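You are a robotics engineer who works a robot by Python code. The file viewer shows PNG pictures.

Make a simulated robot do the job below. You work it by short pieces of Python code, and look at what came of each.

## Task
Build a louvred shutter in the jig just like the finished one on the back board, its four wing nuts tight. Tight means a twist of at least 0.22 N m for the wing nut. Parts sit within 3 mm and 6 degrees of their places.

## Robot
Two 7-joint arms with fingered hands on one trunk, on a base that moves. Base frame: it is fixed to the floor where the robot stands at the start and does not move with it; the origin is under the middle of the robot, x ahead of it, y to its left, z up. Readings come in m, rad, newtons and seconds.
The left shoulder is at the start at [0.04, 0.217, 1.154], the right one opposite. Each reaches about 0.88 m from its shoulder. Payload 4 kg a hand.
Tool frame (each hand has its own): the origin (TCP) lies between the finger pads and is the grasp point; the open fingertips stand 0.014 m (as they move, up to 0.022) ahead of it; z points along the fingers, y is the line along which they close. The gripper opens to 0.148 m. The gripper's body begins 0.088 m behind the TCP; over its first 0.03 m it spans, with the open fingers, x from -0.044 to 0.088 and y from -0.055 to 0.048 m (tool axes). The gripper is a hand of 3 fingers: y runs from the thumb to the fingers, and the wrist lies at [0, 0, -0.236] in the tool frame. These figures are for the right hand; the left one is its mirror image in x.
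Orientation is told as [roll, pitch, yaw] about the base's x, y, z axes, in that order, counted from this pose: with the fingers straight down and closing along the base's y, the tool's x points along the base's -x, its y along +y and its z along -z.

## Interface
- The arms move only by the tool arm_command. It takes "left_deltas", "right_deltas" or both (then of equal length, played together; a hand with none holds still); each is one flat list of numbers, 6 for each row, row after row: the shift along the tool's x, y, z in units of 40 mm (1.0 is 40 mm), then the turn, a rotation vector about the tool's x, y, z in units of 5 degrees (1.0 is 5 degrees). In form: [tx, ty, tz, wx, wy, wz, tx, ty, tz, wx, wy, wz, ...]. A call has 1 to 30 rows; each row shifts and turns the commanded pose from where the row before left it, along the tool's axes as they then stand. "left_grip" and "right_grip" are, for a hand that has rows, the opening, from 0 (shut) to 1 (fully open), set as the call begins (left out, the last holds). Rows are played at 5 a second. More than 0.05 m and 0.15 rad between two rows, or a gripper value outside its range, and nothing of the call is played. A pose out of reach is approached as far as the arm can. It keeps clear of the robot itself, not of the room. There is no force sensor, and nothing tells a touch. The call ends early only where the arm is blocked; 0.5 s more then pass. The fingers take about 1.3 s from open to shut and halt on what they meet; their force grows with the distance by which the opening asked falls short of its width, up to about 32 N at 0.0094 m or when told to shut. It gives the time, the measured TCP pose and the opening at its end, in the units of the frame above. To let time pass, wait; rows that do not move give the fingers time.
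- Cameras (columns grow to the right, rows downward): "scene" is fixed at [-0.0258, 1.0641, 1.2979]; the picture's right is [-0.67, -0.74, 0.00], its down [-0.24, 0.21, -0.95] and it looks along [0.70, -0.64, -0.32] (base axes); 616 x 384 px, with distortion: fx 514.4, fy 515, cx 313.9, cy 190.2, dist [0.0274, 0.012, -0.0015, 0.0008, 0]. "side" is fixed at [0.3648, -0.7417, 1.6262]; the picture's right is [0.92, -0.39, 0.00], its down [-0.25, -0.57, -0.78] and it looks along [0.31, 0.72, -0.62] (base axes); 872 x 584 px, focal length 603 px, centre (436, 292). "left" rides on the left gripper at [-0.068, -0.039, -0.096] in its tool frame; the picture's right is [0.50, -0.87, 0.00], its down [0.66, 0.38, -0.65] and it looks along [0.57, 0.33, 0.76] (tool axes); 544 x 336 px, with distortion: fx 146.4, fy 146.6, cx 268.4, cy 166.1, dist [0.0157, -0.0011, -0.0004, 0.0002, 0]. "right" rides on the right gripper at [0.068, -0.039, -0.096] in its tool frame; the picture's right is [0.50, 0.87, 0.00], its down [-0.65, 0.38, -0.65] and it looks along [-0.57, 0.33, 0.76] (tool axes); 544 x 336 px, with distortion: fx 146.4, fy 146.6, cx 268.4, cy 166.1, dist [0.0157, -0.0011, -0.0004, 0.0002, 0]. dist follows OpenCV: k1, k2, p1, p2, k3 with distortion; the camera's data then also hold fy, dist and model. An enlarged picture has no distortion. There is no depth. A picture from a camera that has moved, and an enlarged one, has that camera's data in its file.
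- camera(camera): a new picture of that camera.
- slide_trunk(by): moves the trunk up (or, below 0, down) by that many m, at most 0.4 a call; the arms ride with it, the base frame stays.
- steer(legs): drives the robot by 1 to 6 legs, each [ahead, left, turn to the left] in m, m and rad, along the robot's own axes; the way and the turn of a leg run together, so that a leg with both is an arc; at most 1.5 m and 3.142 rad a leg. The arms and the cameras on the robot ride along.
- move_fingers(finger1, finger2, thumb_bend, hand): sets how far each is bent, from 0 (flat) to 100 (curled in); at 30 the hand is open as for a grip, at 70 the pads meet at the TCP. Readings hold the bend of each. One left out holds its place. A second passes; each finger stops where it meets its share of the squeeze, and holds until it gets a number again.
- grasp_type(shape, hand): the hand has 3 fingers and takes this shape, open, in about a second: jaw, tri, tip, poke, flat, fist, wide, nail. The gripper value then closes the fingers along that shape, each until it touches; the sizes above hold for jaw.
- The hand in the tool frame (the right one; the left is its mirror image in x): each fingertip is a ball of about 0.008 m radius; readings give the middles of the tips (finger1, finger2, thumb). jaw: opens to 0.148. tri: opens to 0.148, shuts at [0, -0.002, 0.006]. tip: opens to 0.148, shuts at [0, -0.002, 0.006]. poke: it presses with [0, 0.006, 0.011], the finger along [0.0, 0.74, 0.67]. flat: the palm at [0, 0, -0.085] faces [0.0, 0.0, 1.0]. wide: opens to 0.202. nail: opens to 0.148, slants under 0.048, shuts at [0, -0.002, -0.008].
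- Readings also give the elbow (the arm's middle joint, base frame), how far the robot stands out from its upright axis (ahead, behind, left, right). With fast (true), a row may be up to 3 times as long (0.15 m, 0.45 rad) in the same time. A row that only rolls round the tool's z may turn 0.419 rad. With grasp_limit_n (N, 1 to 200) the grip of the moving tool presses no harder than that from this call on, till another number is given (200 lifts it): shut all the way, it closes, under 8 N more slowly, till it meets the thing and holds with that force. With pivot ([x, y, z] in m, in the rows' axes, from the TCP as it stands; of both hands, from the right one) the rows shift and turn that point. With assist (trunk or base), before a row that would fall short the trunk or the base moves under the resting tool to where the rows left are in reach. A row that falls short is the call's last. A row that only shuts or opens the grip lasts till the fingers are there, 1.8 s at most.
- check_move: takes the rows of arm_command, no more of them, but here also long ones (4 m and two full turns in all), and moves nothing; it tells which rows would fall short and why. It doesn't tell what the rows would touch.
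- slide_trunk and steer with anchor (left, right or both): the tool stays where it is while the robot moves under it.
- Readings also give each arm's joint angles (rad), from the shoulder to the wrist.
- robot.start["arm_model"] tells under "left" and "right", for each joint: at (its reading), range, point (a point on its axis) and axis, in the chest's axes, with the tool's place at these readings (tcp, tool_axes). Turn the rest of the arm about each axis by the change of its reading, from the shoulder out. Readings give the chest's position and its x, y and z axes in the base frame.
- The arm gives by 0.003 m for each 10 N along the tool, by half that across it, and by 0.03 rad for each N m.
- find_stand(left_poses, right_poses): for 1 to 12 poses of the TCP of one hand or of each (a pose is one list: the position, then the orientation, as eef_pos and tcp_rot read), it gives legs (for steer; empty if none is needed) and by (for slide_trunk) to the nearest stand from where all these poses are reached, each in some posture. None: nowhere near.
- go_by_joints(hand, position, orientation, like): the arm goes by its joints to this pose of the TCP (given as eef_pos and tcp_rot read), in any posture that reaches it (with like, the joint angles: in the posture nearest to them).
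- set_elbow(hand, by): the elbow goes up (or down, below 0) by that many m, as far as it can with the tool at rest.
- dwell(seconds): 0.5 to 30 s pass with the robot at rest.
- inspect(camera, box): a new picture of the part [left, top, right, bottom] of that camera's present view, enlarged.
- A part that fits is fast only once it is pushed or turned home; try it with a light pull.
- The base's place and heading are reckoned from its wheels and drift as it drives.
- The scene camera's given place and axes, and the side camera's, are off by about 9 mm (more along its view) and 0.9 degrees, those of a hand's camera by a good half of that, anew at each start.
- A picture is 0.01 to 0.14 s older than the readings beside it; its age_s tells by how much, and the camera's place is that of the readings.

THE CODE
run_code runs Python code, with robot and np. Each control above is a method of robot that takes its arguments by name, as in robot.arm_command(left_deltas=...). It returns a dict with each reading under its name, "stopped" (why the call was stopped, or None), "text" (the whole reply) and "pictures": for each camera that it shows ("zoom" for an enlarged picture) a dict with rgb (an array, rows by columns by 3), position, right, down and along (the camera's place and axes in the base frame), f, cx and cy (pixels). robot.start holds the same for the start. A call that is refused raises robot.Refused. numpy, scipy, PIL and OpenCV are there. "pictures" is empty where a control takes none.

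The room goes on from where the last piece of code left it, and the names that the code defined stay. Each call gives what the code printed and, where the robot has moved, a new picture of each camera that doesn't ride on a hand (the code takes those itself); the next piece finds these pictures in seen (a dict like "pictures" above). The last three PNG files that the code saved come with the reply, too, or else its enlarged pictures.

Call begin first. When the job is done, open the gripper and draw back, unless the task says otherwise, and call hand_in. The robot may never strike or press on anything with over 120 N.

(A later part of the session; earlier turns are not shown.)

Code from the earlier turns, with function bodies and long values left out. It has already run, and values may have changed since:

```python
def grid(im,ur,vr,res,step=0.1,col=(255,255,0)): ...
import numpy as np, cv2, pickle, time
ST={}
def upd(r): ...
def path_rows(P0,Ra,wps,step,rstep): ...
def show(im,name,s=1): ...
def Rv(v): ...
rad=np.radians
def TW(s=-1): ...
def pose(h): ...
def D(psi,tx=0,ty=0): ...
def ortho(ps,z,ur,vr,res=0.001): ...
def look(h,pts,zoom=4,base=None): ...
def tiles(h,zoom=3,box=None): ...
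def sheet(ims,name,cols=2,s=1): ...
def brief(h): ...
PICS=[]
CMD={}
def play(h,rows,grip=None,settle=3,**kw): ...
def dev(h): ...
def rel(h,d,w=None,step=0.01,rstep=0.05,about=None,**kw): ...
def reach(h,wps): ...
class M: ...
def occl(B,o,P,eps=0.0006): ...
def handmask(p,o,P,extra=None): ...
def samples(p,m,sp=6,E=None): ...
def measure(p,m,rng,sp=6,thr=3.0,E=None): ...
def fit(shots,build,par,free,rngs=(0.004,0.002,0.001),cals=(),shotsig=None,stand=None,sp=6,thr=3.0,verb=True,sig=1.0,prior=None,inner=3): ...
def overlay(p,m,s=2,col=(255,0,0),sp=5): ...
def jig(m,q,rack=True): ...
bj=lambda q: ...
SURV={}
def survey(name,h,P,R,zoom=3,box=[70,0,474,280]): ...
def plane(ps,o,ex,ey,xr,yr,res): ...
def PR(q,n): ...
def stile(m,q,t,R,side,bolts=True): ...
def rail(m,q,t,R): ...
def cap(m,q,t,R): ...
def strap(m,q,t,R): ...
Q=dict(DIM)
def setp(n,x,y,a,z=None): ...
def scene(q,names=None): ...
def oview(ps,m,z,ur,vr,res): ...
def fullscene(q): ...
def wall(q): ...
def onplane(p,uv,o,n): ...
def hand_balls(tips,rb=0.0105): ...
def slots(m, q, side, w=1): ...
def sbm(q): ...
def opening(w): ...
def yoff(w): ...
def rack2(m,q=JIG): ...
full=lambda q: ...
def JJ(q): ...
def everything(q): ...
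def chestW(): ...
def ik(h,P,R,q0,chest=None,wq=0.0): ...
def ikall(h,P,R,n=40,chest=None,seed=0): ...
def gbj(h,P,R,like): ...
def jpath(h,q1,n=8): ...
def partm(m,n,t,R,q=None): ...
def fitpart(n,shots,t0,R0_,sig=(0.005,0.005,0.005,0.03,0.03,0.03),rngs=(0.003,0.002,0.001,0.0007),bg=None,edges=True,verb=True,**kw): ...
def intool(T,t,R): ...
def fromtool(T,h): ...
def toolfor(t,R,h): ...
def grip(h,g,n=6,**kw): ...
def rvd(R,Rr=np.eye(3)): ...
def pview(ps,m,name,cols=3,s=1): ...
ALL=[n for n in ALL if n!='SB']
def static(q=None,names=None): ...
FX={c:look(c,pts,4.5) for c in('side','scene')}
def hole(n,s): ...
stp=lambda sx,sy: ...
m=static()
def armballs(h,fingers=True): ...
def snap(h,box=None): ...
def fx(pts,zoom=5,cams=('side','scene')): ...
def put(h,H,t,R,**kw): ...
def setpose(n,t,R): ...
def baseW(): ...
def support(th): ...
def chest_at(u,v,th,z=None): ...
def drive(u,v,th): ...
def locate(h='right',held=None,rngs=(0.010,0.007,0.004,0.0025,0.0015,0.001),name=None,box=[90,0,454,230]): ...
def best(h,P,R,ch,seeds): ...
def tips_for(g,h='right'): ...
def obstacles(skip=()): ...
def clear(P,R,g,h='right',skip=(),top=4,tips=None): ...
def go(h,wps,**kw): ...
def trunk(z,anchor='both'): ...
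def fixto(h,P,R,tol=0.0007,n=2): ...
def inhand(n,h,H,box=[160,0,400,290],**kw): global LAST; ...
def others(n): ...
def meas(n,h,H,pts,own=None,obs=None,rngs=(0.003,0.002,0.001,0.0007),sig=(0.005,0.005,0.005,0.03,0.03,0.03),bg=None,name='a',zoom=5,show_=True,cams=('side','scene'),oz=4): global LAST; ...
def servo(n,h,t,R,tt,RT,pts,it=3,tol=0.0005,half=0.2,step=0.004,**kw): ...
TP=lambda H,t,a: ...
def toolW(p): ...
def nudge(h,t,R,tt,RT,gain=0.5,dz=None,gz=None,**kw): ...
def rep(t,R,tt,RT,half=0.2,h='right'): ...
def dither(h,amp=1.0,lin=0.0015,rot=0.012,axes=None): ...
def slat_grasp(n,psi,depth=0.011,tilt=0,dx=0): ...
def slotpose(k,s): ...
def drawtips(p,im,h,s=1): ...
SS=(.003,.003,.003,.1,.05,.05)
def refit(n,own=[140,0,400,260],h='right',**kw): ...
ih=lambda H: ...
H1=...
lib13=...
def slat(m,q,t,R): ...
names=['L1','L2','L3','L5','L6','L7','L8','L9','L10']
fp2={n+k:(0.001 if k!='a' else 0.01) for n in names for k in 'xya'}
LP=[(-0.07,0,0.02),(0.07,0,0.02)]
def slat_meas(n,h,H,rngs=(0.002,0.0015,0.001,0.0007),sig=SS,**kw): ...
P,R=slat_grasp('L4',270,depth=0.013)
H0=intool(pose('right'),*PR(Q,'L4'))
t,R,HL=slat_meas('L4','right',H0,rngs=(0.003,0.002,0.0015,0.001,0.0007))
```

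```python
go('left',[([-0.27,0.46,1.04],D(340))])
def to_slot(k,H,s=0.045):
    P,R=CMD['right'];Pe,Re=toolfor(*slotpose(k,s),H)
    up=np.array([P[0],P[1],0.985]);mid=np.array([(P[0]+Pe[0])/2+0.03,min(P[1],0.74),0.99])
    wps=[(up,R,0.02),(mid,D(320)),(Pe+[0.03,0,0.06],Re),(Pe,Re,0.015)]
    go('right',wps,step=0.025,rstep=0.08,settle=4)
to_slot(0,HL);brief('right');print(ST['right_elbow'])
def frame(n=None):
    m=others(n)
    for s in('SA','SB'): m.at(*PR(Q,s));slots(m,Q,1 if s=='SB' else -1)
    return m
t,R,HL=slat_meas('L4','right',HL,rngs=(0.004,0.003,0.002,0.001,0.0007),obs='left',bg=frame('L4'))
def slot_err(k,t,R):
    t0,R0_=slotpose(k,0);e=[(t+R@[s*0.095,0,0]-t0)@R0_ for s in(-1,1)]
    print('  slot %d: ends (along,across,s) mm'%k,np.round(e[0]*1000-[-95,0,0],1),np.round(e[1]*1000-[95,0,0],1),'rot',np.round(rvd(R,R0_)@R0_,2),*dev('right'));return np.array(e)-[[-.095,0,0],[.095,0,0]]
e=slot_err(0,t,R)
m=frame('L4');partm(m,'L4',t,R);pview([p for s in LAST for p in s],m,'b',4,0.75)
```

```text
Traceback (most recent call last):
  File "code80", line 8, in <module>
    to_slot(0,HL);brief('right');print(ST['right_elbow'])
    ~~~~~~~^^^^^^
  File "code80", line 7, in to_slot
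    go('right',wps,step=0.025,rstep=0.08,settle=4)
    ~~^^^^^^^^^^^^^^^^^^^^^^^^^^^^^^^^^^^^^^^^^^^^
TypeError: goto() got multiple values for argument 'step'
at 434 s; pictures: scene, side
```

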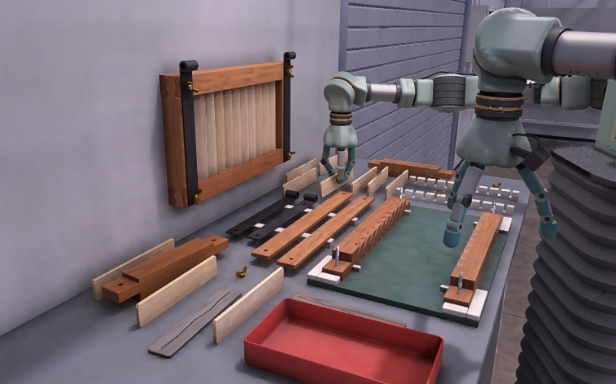

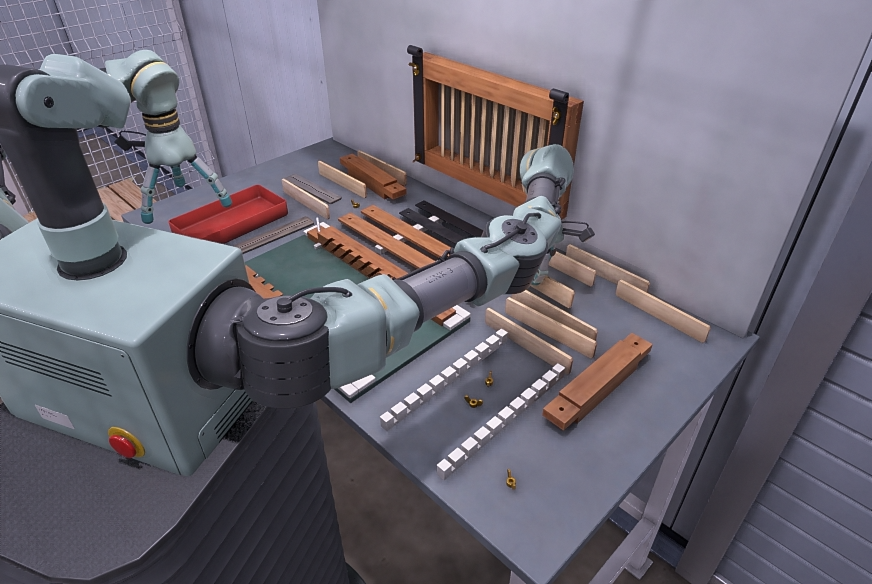

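```python
def go(h,wps,step=0.03,rstep=0.1,grip=None,settle=3,**kw):
    ok,t=reach(h,[w[:2] for w in wps])
    if not ok: raise Exception(t)
    r=play(h,path_rows(*CMD[h],wps,step,rstep),grip,settle,**kw)
    if r['stopped']: raise Exception('stopped '+str(r['stopped']))
    return r
def frame(n=None):
    m=others(n)
    for s in('SA','SB'): m.at(*PR(Q,s));slots(m,Q,1 if s=='SB' else -1)
    return m
def slot_err(k,t,R):
    t0,R0_=slotpose(k,0);e=[(t+R@[s*0.095,0,0]-t0)@R0_ for s in(-1,1)]
    print('  slot %d: ends (along,across,s) mm'%k,np.round(e[0]*1000-[-95,0,0],1),np.round(e[1]*1000-[95,0,0],1),'rot',np.round(rvd(R,R0_)@R0_,2),*dev('right'));return np.array(e)-[[-.095,0,0],[.095,0,0]]
to_slot(0,HL);brief('right');print(ST['right_elbow'])
t,R,HL=slat_meas('L4','right',HL,rngs=(0.004,0.003,0.002,0.001,0.0007),obs='left',bg=frame('L4'),show_=False)
e=slot_err(0,t,R)
m=frame('L4');partm(m,'L4',t,R);sheet([cv2.resize(overlay(p,m,1),(544,350),interpolation=cv2.INTER_AREA) for s in LAST for p in s],'b',3)
```

```text
right [-0.0889  0.6013  0.9291] y [ 0.6562  0.0108 -0.7545] z [-0.7546  0.0105 -0.6561] open 0.0 q [0.967, 0.374, -1.021, 1.902, -2.55, 1.353, -0.258]
[0.6799, -0.1042, 0.9863]
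n 2433 med|r| mm 0.13 x=0.0004(0.1) y=0.0000(0.1) z=0.0018(0.1) rx=0.0282(3.0) ry=0.0032(1.6) rz=0.0052(0.8)
  in hand [189.7 101.6 125.7] [ 46.43  -8.07 -19.35] [[0.0053, 0.0042, 0.006], [-0.0069, 0.0034, 0.0055], [-0.0013, -0.0072, 0.0057]]
  slot 0: ends (along,across,s) mm [ 1.8 -1.5 46.5] [ 1.8 -0.3 45.7] rot [1.67 0.24 0.35] [ 0.2  1.5 -1.2] [0.  0.9 1.3]
at 443 s; pictures: scene, side, b.png
```

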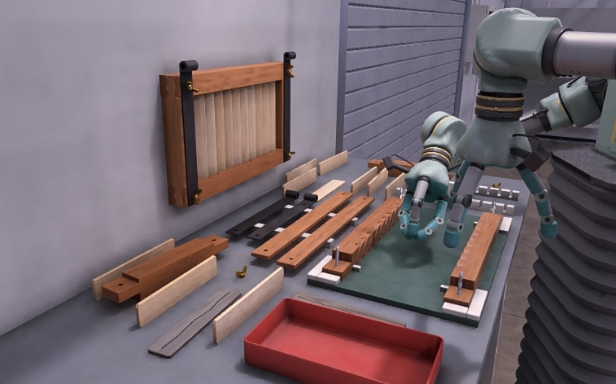

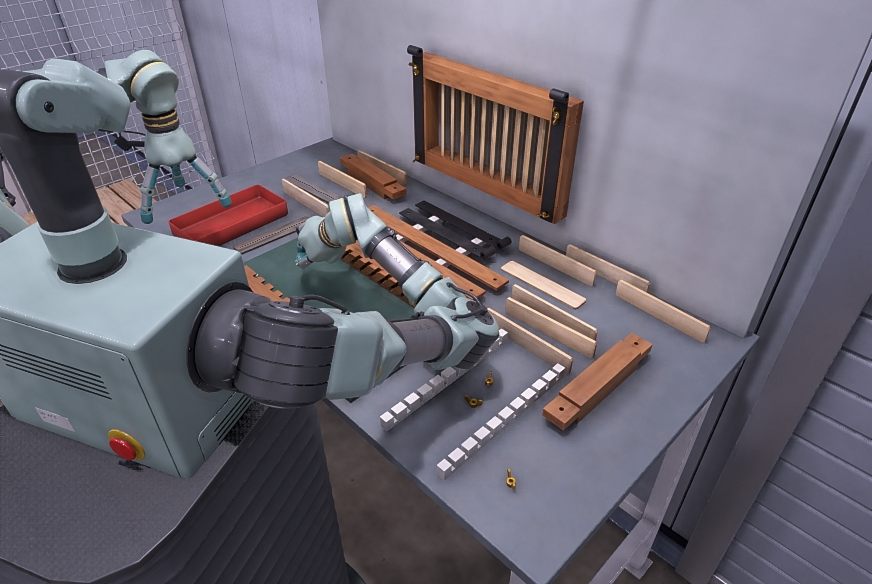

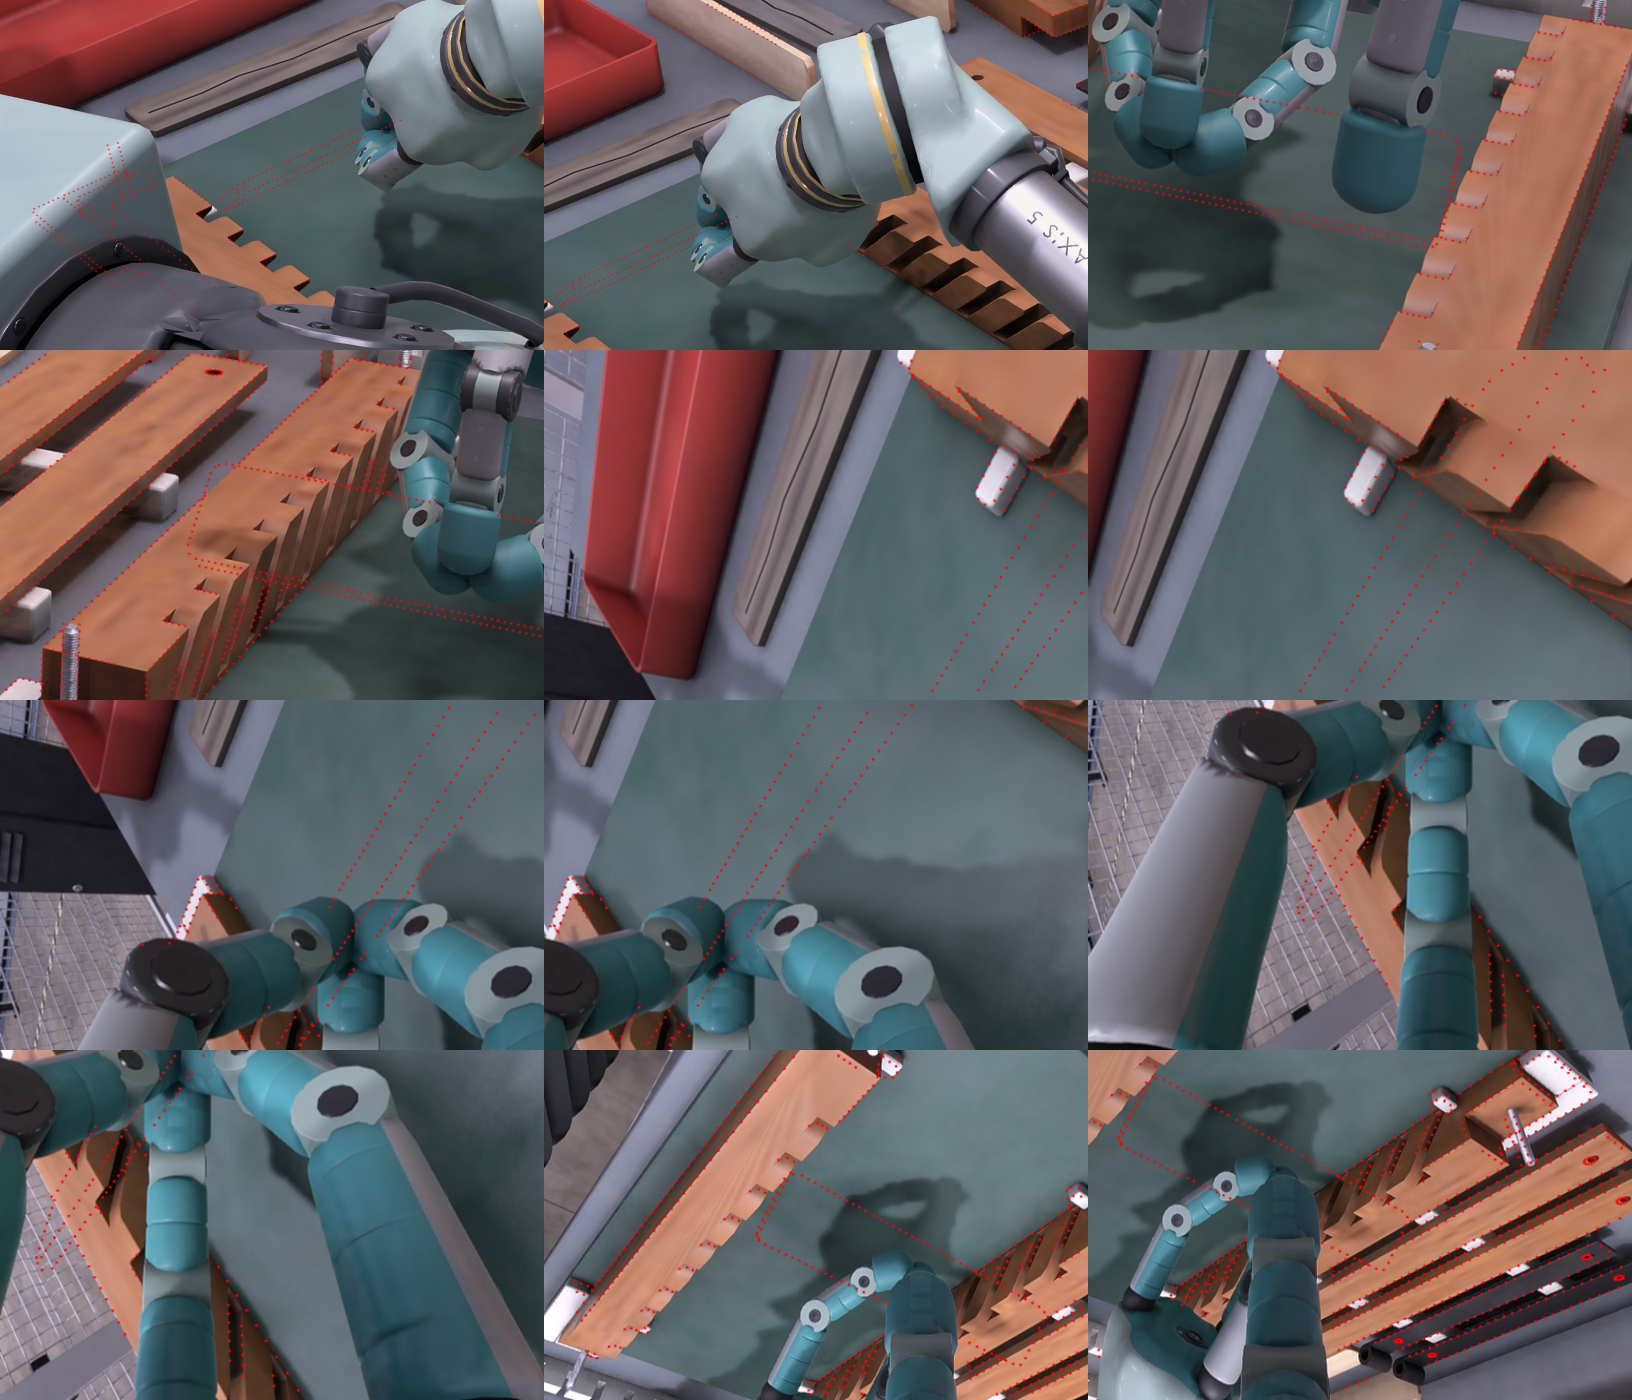

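```python
def slat_meas(n,h,H,rngs=(0.002,0.0015,0.001,0.0007),sig=SS,**kw):
    t,R=meas(n,h,H,LP,own=('right',[150,0,390,260]),sig=sig,rngs=rngs,zoom=6,**kw)
    own=[s for s in LAST if s[0]['cam']=='right'][0]
    Hn=intool(toolW(own[0]),t,R);print('  in hand',np.round(Hn[0]*1000,1),rvd(Hn[1],np.diag([1.,-1,-1])),ST['right_fingertips']);return t,R,Hn
P,R=slat_grasp('L1',270,depth=0.013)
go('right',[(CMD['right'][0]+[0.03,0,0.07],CMD['right'][1]),([0.15,0.68,0.99],D(320)),(P+[0,0,0.1],R),(P+[0,0,0.03],R)],grip=opening(0.016),settle=4)
print(clear(P,R,opening(0.016),skip=('L1',)))
p=fx([(0.28,0.92,0.855)],5,('side',))[0][0]
show(p,'a')
T=tiles('right',3,[40,0,400,230]);show(grid(ortho(T,0.856,(0.1,0.45),(0.75,1.05),0.0004),(0.1,0.45),(0.75,1.05),0.0004,0.05),'b')
```

```text
[('L2', 11.3), ('jig', 13.3), ('bench', 17.5), ('L3', 44.9)]
at 450 s; pictures: scene, side, a.png, b.png
```

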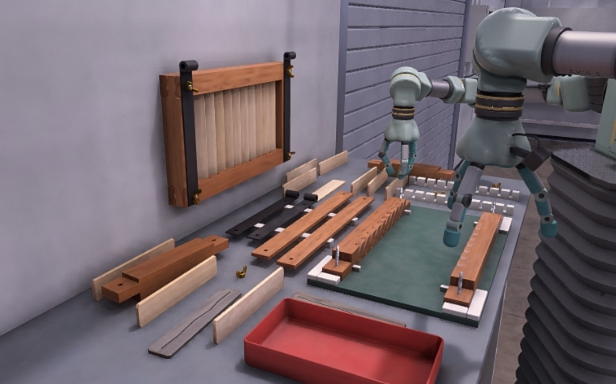

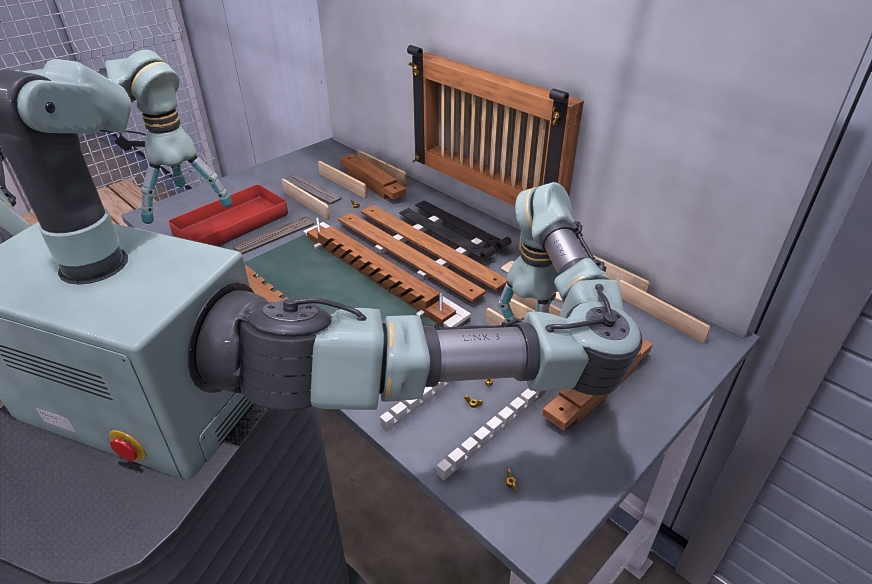

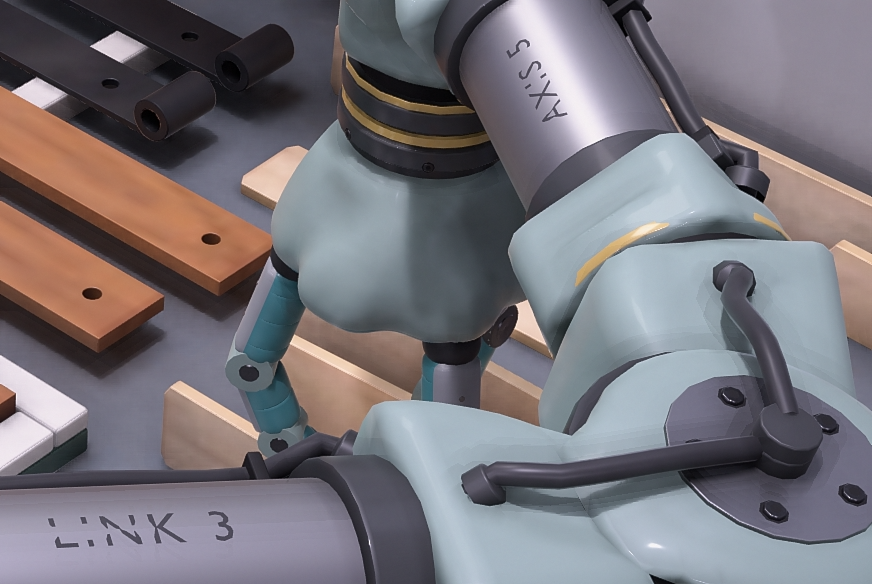

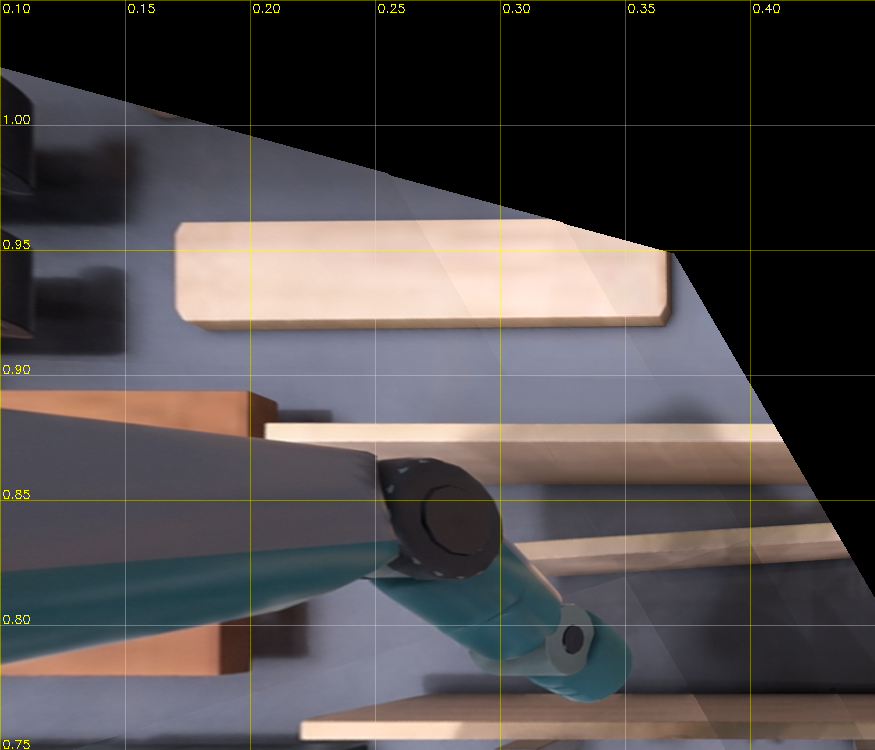

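```python
Q['L4x'],Q['L4y'],Q['L4a'],Q['L4z'],Q['L4rx'],Q['L4ry']=0.2685,0.9225,rad(0.5),Q['z0']+0.003,rad(-90),0
ALL.append('L4')
P,R=slat_grasp('L1',270,depth=0.011)
fixto('right',P+[0,0,0.03],R,n=1)
rel('right',[0,0,-0.03],step=0.007)
for lim in(8,20):
    print('limit',lim)
    r=grip('right',0,n=12,grasp_limit_n=lim)
    z0=pose('right')[0][2]
    for i in range(4):
        rel('right',[0,0,-0.0015],step=0.001);print('  cmd',-1.5*(i+1),'moved %.1f'%((pose('right')[0][2]-z0)*1000),ST['right_fingertips'],ST['right_opening'],ST['right_bend'])
    rel('right',[0,0,0.003],step=0.001)
    grip('right',opening(0.016));rel('right',[0,0,0.003],step=0.003)
print(r['text'])
```

```text
fixto [ 1.6  0.2 -0.5] [1.  4.  3.8]
limit 8
grip 0.0058 [[0.0058, 0.0051, 0.0059], [-0.0065, 0.0051, 0.0053], [0.0002, -0.0126, 0.0058]] [ 0.7  2.  -0.9] [-2.   2.  -3.5]
  cmd -1.5 moved -1.7 [[0.0058, 0.0051, 0.0059], [-0.0065, 0.0051, 0.0053], [0.0002, -0.0126, 0.0058]] 0.0057 [70.0, 70.0, 67.0]
  cmd -3.0 moved -2.1 [[0.0058, 0.0051, 0.0059], [-0.0065, 0.0051, 0.0053], [0.0002, -0.0126, 0.0058]] 0.0058 [70.0, 70.0, 67.0]
  cmd -4.5 moved -2.1 [[0.0058, 0.0051, 0.0059], [-0.0065, 0.0051, 0.0053], [0.0, -0.0123, 0.0065]] 0.0051 [70.0, 70.0, 68.0]
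  cmd -6.0 moved -2.5 [[0.0058, 0.0051, 0.0059], [-0.0065, 0.0051, 0.0053], [0.0, -0.0123, 0.0065]] 0.0058 [71.0, 70.0, 67.0]
grip 0.0274 [[0.0179, 0.011, 0.0058], [-0.0174, 0.0112, 0.0058], [0.0, -0.0223, 0.0062]] [-0.6  2.2 -1.2] [-2.   1.  -4.5]
limit 20
grip 0.0077 [[0.0054, 0.0056, 0.0036], [-0.0055, 0.0044, 0.0042], [-0.0008, -0.0106, 0.0055]] [-0.3  2.2 -2.3] [-2.   1.  -2.5]
  cmd -1.5 moved -0.5 [[0.0054, 0.0056, 0.0036], [-0.0055, 0.0044, 0.0042], [-0.0008, -0.0106, 0.0055]] 0.0077 [71.0, 71.0, 67.0]
  cmd -3.0 moved 1.1 [[0.0054, 0.0056, 0.0036], [-0.0055, 0.0044, 0.0042], [-0.0008, -0.0106, 0.0055]] 0.0077 [71.0, 71.0, 67.0]
  cmd -4.5 moved 0.8 [[0.0054, 0.0056, 0.0036], [-0.0055, 0.0044, 0.0042], [-0.0008, -0.0106, 0.0055]] 0.0077 [71.0, 71.0, 67.0]
  cmd -6.0 moved 0.7 [[0.0054, 0.0056, 0.0036], [-0.0055, 0.0044, 0.0042], [-0.0008, -0.0106, 0.0055]] 0.0078 [71.0, 71.0, 67.0]
grip 0.0264 [[0.018, 0.0111, 0.0059], [-0.0178, 0.0108, 0.0058], [-0.0007, -0.0216, 0.0059]] [-0.   2.3  1.4] [-2.   1.  -4.5]
clock: 468.4
left_eef_pos: [0.3171, 0.4208, 1.0389]
left_tcp_rot: [0.004, -0.005, -3.108]
left_opening: 0.1468
left_shape: jaw
left_bend: [30.0, 30.0, 31.0]
left_fingertips: [[-0.071, 0.0409, 0.006], [0.0707, 0.0409, 0.0055], [0.0003, -0.0829, 0.0051]]
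left_joint angles: [1.988, 0.93, -1.819, 1.826, -1.944, 1.948, 1.021]
left_elbow: [0.0348, 0.4056, 1.2601]
right_eef_pos: [0.8364, -0.0524, 0.8832]
right_tcp_rot: [-0.001, 0.005, 1.951]
right_opening: 0.0077
right_shape: jaw
right_bend: [71.0, 71.0, 67.0]
right_fingertips: [[0.0054, 0.0056, 0.0036], [-0.0055, 0.0044, 0.0042], [-0.0008, -0.0106, 0.0055]]
right_joint angles: [1.169, 1.082, -1.148, 1.691, -2.429, 2.032, 0.321]
right_elbow: [0.7491, -0.3211, 1.1033]
right joints allow a turn about the tool's z of: [2.967, -3.491]
trunk travel left (down, up): [-0.342, 0.164]
robot x, y, heading: [0.2141, -0.1259, 0.82]
stands out: [0.54, 0.276, 0.565, 0.6]
chest position: [0.2191, -0.1208, 1.1701]
chest axes: [[0.6845, 0.729, -0.0042], [-0.729, 0.6845, 0.0004], [0.0031, 0.0028, 1.0]]
at 477 s; pictures: scene, side
```

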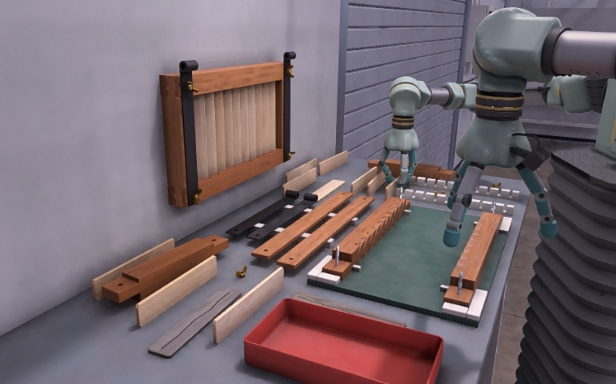

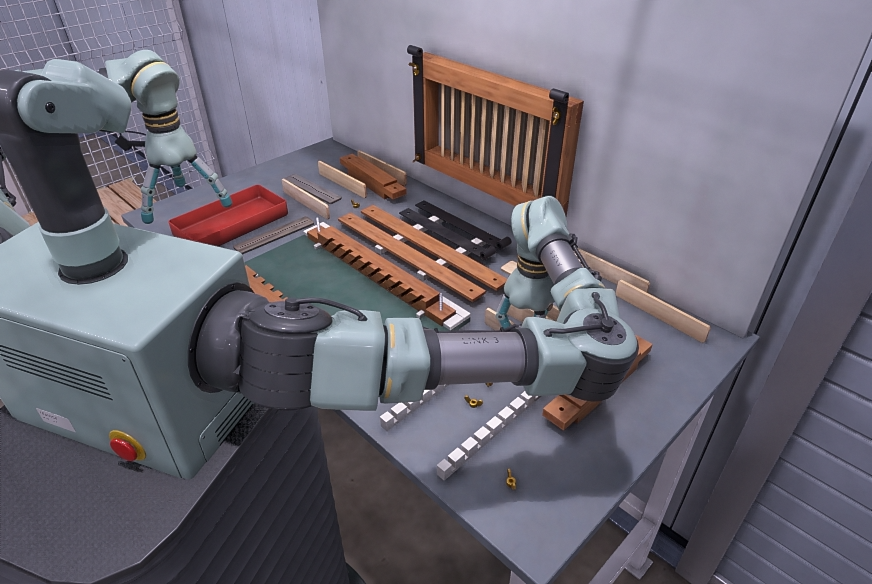

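```python
refit('L1')
P,R=slat_grasp('L1',270,depth=0.016)
print(clear(P,R,opening(0.016),skip=('L1',)))
fixto('right',P,R,n=2)
grip('right',0,n=12,grasp_limit_n=5)
ALL.remove('L1');H0=intool(pose('right'),*PR(Q,'L1'));print(H0[0])
rel('right',[0,0,0.004],step=0.002)
t,R,HL=slat_meas('L1','right',H0,show_=False)
for st in(0.005,0.01,0.02):
    P,R=CMD['right']
    play('right',path_rows(P,R,[(P+[0.02,0,0],R),(P+[-0.02,0,0],R),(P,R)],st,0.1))
    t,R,HL=slat_meas('L1','right',HL,show_=False)
upd(robot.dwell(seconds=5));t,R,HL=slat_meas('L1','right',HL)
```

```text
n 3342 med|r| mm 0.09 x=0.0008(0.1) y=-0.0007(0.0) z=0.0000(0.1) rx=0.0021(1.0) ry=0.0057(1.3) rz=-0.0023(0.5)
L1 [0.3643 0.7674 0.8495] [ 0.12  0.33 -0.1 ]
[('jig', 10.7), ('L2', 11.1), ('bench', 14.6), ('L3', 44.7)]
fixto [-0.1  0.7  0.3] [-5.  -9.   2.4]
grip 0.0059 [[0.0074, 0.0048, 0.0059], [-0.008, 0.0063, 0.0051], [-0.0002, -0.0116, 0.0061]] [ 0.   1.6 -0.4] [ 2.   5.  -4.4]
[ 0.     -0.0044  0.0284]
n 3165 med|r| mm 0.10 x=-0.0005(0.1) y=-0.0012(0.0) z=-0.0009(0.1) rx=-0.0518(1.1) ry=0.0051(1.6) rz=0.0017(0.5)
  in hand [-2.  -2.4 29.5] [-2.95 -0.14 -0.14] [[0.0061, 0.0047, 0.0058], [-0.0088, 0.0053, 0.005], [0.0001, -0.0132, 0.006]]
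n 2618 med|r| mm 0.11 x=-0.0000(0.1) y=0.0012(0.1) z=-0.0011(0.1) rx=0.0397(2.8) ry=-0.0013(1.2) rz=-0.0037(0.7)
  in hand [-3.5 -2.8 30.9] [-0.62 -0.08  0.17] [[0.0061, 0.0047, 0.0058], [-0.009, 0.0047, 0.0049], [-0.0002, -0.013, 0.0071]]
n 2695 med|r| mm 0.10 x=0.0001(0.1) y=0.0021(0.0) z=0.0014(0.1) rx=0.0355(1.6) ry=-0.0183(1.8) rz=0.0104(0.7)
  in hand [-4.7 -3.9 30.5] [ 1.43  0.96 -0.32] [[0.0061, 0.0047, 0.0058], [-0.009, 0.0047, 0.0049], [-0.0002, -0.013, 0.0071]]
n 2702 med|r| mm 0.10 x=0.0009(0.1) y=0.0008(0.1) z=0.0005(0.2) rx=0.0638(2.0) ry=-0.0038(3.0) rz=0.0044(1.2)
  in hand [-5.2 -3.6 31.1] [ 5.13  1.14 -0.5 ] [[0.0061, 0.0047, 0.0058], [-0.009, 0.0047, 0.0049], [-0.0002, -0.013, 0.0071]]
n 2813 med|r| mm 0.07 x=0.0007(0.1) y=0.0005(0.0) z=-0.0006(0.1) rx=0.0162(1.1) ry=0.0116(1.4) rz=0.0031(0.6)
  in hand [-5.7 -3.1 32.7] [ 6.06  0.46 -0.6 ] [[0.0061, 0.0047, 0.0058], [-0.009, 0.0047, 0.0049], [-0.0002, -0.013, 0.0071]]
at 496 s; pictures: scene, side, a.png
```

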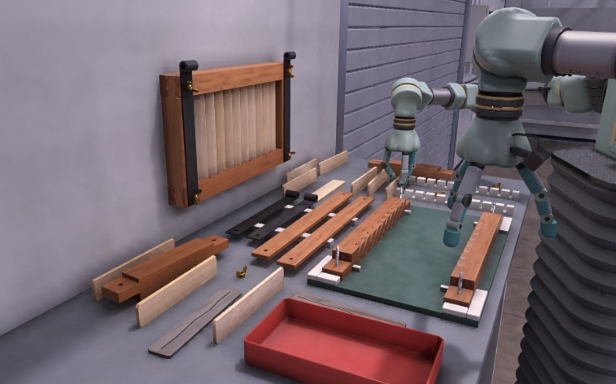

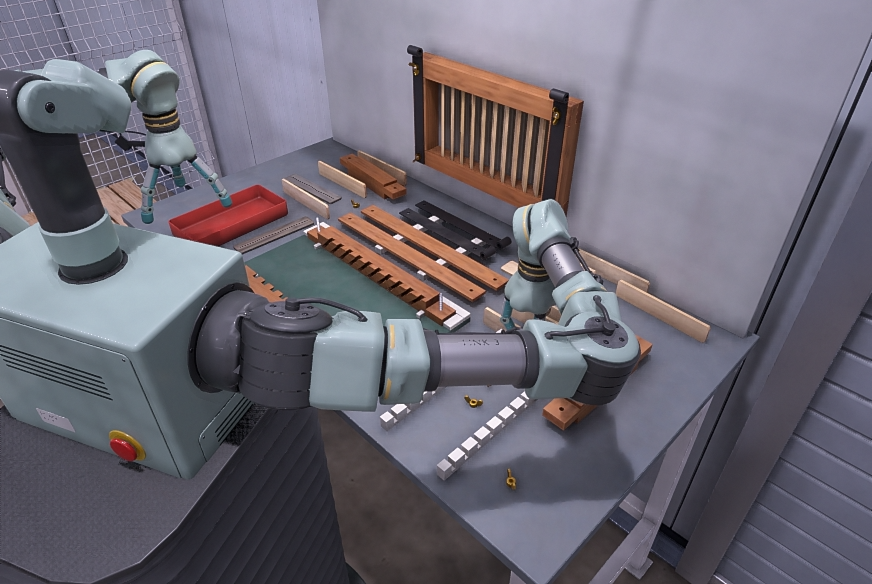

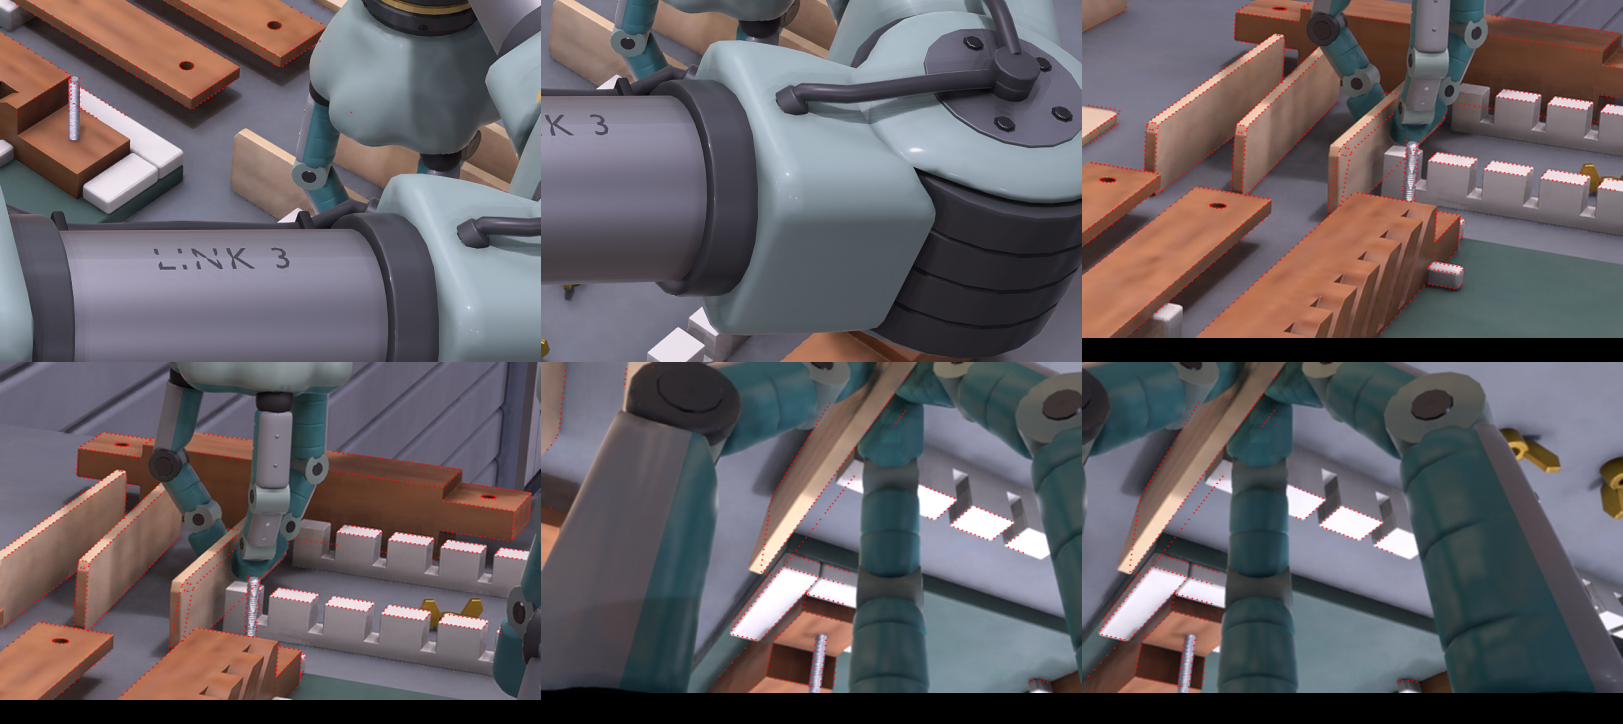

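```python
lib14=r'''
def score(shots,m,tol=0.0005):
    E=m.arr();tot=0;n=0
    for sh in shots:
        for p in sh:
            s0=samples(p,m,6,E)
            if s0 is None: continue
            n+=s0['w'].sum();s=measure(p,m,0.001,6,2.5,E)
            if s is not None: tot+=(s['w']*np.clip(s['g']/6,0,1)*np.exp(-0.5*(s['off']/np.maximum(tol*s['px'],0.7))**2)).sum()
    return tot/max(n,1)
def near_bg(bg,t,r=0.3):
    m=M();m.B=[b for b in bg.B if np.linalg.norm(np.maximum(np.abs((t-b[0])@b[1])-b[2],0))<r];return m
def fitmulti(n,shots,t0,R0_,bg,sig,starts,rngs=(0.002,0.0012,0.0007),good=0.8):
    nb=near_bg(bg,t0);res=[]
    for d in starts:
        d=np.array(d,float)
        t,R=fitpart(n,shots,t0+R0_@d[:3],R0_@Rv(d[3:]),sig=sig,rngs=rngs,bg=nb,edges=False,verb=False,inner=2)
        m=M();m.B=list(nb.B);sc=score(shots,partm(m,n,t,R));res.append((sc,t,R))
        if sc>good: break
    res.sort(key=lambda a:-a[0]);return res
STARTS=[(0,0,0,0,0,0)]+[(0,y,z,rx,0,0) for y,z,rx in((.002,0,.07),(-.002,0,-.07),(.003,0,0),(-.003,0,0),(0,.003,0),(0,-.003,0),(0,-.006,0))]+[(0,0,0,0,0,.03),(0,0,0,0,0,-.03),(0,0,0,0,.04,0),(0,0,0,0,-.04,0)]
def meas(n,h,H,pts,own=None,obs=None,rngs=(0.002,0.0012,0.0007),sig=(0.005,0.005,0.005,0.03,0.03,0.03),bg=None,name='a',zoom=5,show_=True,cams=('side','scene'),oz=4,shots=None,starts=STARTS,good=0.8):
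    t0,R0_=fromtool(pose(h),H) if h else H
    P=np.array(pts)@R0_.T+t0
    if shots is None:
        shots=[s for s in fx(P,zoom,cams) if s]
        if own: shots.append(tiles(own[0],3,own[1]))
        for o in ([obs] if isinstance(obs,str) else obs or []): shots.append(look(o,P,oz))
        shots=[s for s in shots if s]
    bg=others(n) if bg is None else bg
    hs=[s for s in shots if s[0]['cam'] in('left','right')]
    if hs:
        mb=M();mb.E=bg.E;mb.B=list(bg.B)+[(c,R,hh+0.004) for c,R,hh in partm(M(),n,t0,R0_).B]
        fit(hs,lambda q:mb,{},{},rngs=(0.002,0.001),shotsig=(0.0008,0.001),verb=False,sp=8,inner=2)
    own_=[s for s in hs if s[0]['cam']==h]
    if own_: t0,R0_=fromtool(toolW(own_[0][0]),H)
    res=fitmulti(n,shots,t0,R0_,bg,sig,starts,rngs,good)
    t,R=fitpart(n,shots,res[0][1],res[0][2],sig=sig,rngs=(0.0007,),bg=bg,shotsig=(0.0008,0.001),verb=False,inner=2)
    global LAST,SCORE;LAST=shots;SCORE=res[0][0]
    print('  score',[round(r[0],2) for r in res[:5]])
    if show_:
        m=M();m.B=list(bg.B);m.E=list(bg.E);partm(m,n,t,R);mp=partm(near_bg(bg,t),n,t,R)
        ps=[p for s in shots for p in s];cnt=[(lambda s:0 if s is None else len(s['w']))(samples(p,mp)) for p in ps]
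        idx=sorted(np.argsort(cnt)[::-1][:6])
        sheet([cv2.resize(overlay(ps[i],m,872/ps[i]['rgb'].shape[1]),None,fx=.62,fy=.62,interpolation=cv2.INTER_AREA) for i in idx],name,3)
    return t,R
def slat_meas(n,h,H,sig=SS,**kw):
    t,R=meas(n,h,H,LP,own=('right',[150,0,390,260]),sig=sig,zoom=6,**kw)
    own=[s for s in LAST if s[0]['cam']=='right'][0]
    Hn=intool(toolW(own[0]),t,R);print('  in hand',np.round(Hn[0]*1000,1),rvd(Hn[1],np.diag([1.,-1,-1])),ST['right_fingertips']);return t,R,Hn
'''
exec(lib14)
clk=sorted({p['clock'] for p in PICS[-60:] if p and p['box'] is not None})
for c in clk[-5:]:
    ps=[p for p in PICS[-70:] if p and p['clock']==c and p['box'] is not None]
    shots=[[p for p in ps if p['cam']==k] for k in('side','scene','right')]
    for p in ps: p['dp']=None
    tt=time.time();t,R,HL=slat_meas('L1',None,fromtool(toolW(shots[2][0]),H0),shots=shots);print(c,time.time()-tt)
```

```text
score [np.float64(0.75), np.float64(0.75), np.float64(0.7), np.float64(0.62), np.float64(0.62)]
  in hand [-0.6 -2.6 28.9] [-3.21  0.45 -0.21] [[0.0061, 0.0047, 0.0058], [-0.009, 0.0047, 0.0049], [-0.0002, -0.013, 0.0071]]
483.3 7.411128282546997
  score [np.float64(0.72), np.float64(0.64), np.float64(0.61), np.float64(0.6), np.float64(0.52)]
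  in hand [-3.6 -2.8 33.5] [-2.6  -1.28 -0.05] [[0.0061, 0.0047, 0.0058], [-0.009, 0.0047, 0.0049], [-0.0002, -0.013, 0.0071]]
487.2 6.190212726593018
  score [np.float64(0.71), np.float64(0.7), np.float64(0.62), np.float64(0.57), np.float64(0.52)]
  in hand [-3.4 -3.  33. ] [-2.49 -1.07 -0.15] [[0.0061, 0.0047, 0.0058], [-0.009, 0.0047, 0.0049], [-0.0002, -0.013, 0.0071]]
489.5 6.832342624664307
  score [np.float64(0.7), np.float64(0.62), np.float64(0.6), np.float64(0.58), np.float64(0.5)]
  in hand [-3.3 -2.8 33.1] [-2.79 -1.15 -0.06] [[0.0061, 0.0047, 0.0058], [-0.009, 0.0047, 0.0049], [-0.0002, -0.013, 0.0071]]
491.1 6.539762258529663
  score [np.float64(0.71), np.float64(0.7), np.float64(0.62), np.float64(0.59), np.float64(0.48)]
  in hand [-3.6 -2.9 33.5] [-2.46 -0.46 -0.24] [[0.0061, 0.0047, 0.0058], [-0.009, 0.0047, 0.0049], [-0.0002, -0.013, 0.0071]]
496.1 7.8658013343811035
at 496 s; pictures: a.png
```

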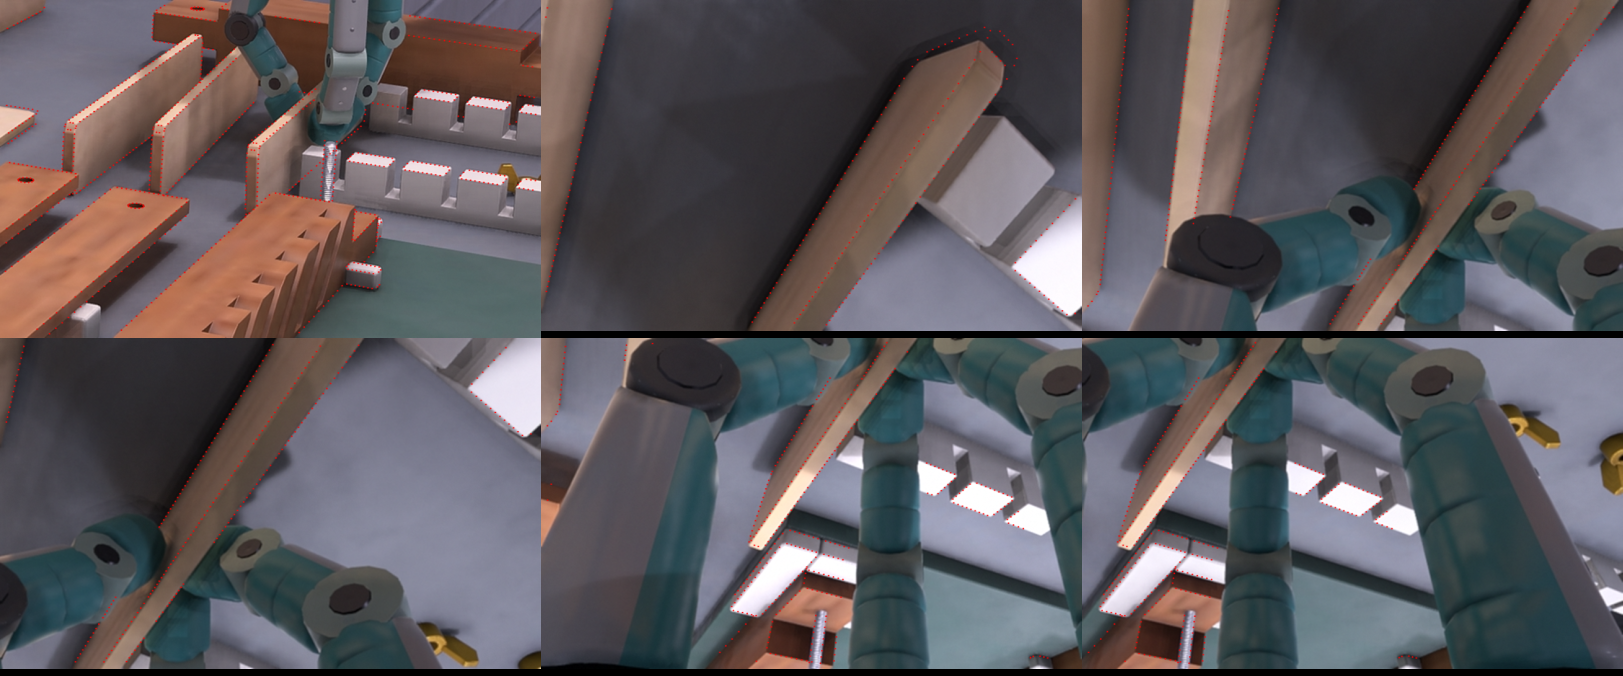

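```python
STARTS[:]=STARTS[:1]+[(.004,0,0,0,0,0),(-.004,0,0,0,0,0)]+STARTS[1:]
def refit(n,own=[150,0,390,260],h='right',**kw):
    t,R=meas(n,None,PR(Q,n),LP,own=(h,own),sig=(.005,.004,.0003,.002,.002,.05),rngs=(0.004,0.002,0.001),show_=False,starts=[(0,0,0,0,0,0),(0,.003,0,0,0,0),(0,-.003,0,0,0,0),(.005,0,0,0,0,0),(-.005,0,0,0,0,0)],good=0.75,**kw);setpose(n,t,R);Q[n+'z']=Q['z0'];Q[n+'rx']=Q[n+'ry']=0;print(n,t,rvd(R))
BX=[270,0,378,67];BX2=[215,165,323,232]
def corner():
    return np.vstack([snap('right',BX)['rgb'],snap('right',BX2)['rgb']])
def trial(fn,depth=0.015,lift=0.006):
    refit('L1')
    P,R=slat_grasp('L1',270,depth=depth);fixto('right',P,R,n=2)
    fn();ims=[corner()]
    rel('right',[0,0,lift],step=0.003);ims.append(corner());print(ST['right_fingertips'])
    P,R=CMD['right']
    play('right',path_rows(P,R,[(P+[0.02,0,0],R),(P+[-0.02,0,0],R),(P,R)],0.01,0.1));ims.append(corner());print(ST['right_fingertips'],dev('right'))
    rel('right',[0,0,-lift+0.001],step=0.003)
    grip('right',opening(0.016),grasp_limit_n=200)
    return ims
rel('right',[0,0,-0.001]);grip('right',opening(0.016),grasp_limit_n=200)
Q['L1x']-=0.005
ALL.append('L1')
A=trial(lambda:grip('right',opening(0.007),8,grasp_limit_n=200))
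B_=trial(lambda:grip('right',opening(0.005),8,grasp_limit_n=10))
sheet(A+B_,'a',3,0.9)
```

```text
grip 0.0264 [[0.0187, 0.0107, 0.0049], [-0.0177, 0.0112, 0.0058], [-0.0006, -0.0221, 0.0066]] [ 0.3  0.7 -0.2] [ 2.   5.  -2.4]
  score [np.float64(0.83)]
L1 [0.3602 0.766  0.8495] [0.16 0.29 0.52]
fixto [0.5 0.2 0. ] [-5.  -0.1 -6.6]
grip 0.015 [[0.0124, 0.0078, 0.0041], [-0.0118, 0.0075, 0.0051], [0.0, -0.0149, 0.0052]] [0.8 1.9 0.1] [3.  2.1 1.9]
[[0.0126, 0.0084, 0.0056], [-0.0105, 0.0064, 0.0051], [-0.0001, -0.0142, 0.0058]]
[[0.0119, 0.0065, 0.006], [-0.0105, 0.0064, 0.0051], [-0.0005, -0.0123, 0.0056]] (array([-0. ,  2.1, -0.5]), array([3. , 2.1, 1.9]))
grip 0.0265 [[0.0189, 0.0108, 0.0061], [-0.0182, 0.0105, 0.0062], [-0.0006, -0.0211, 0.0053]] [ 0.9  2.5 -0.4] [3.  2.1 1.9]
  score [np.float64(0.83)]
L1 [0.3603 0.7664 0.8495] [0.06 0.06 0.88]
fixto [-1.  -1.9 -0.5] [-4.  -0.1 -0.5]
grip 0.0125 [[0.0085, 0.0074, 0.0038], [-0.0089, 0.0069, 0.0032], [-0.0004, -0.0131, 0.0061]] [ 1.4  2.1 -0.6] [2.  0.  0.8]
[[0.0108, 0.0073, 0.0045], [-0.0108, 0.0065, 0.0054], [-0.0004, -0.0131, 0.0061]]
[[0.012, 0.0068, 0.0052], [-0.0108, 0.0065, 0.0054], [-0.0004, -0.0131, 0.0061]] (array([ 0.5,  2. , -0.2]), array([2. , 0. , 0.8]))
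grip 0.0263 [[0.0181, 0.0107, 0.0061], [-0.0187, 0.0102, 0.0058], [-0.0005, -0.0221, 0.0062]] [ 0.2  1.6 -1.6] [2.  0.  0.8]
at 522 s; pictures: scene, side, a.png
```

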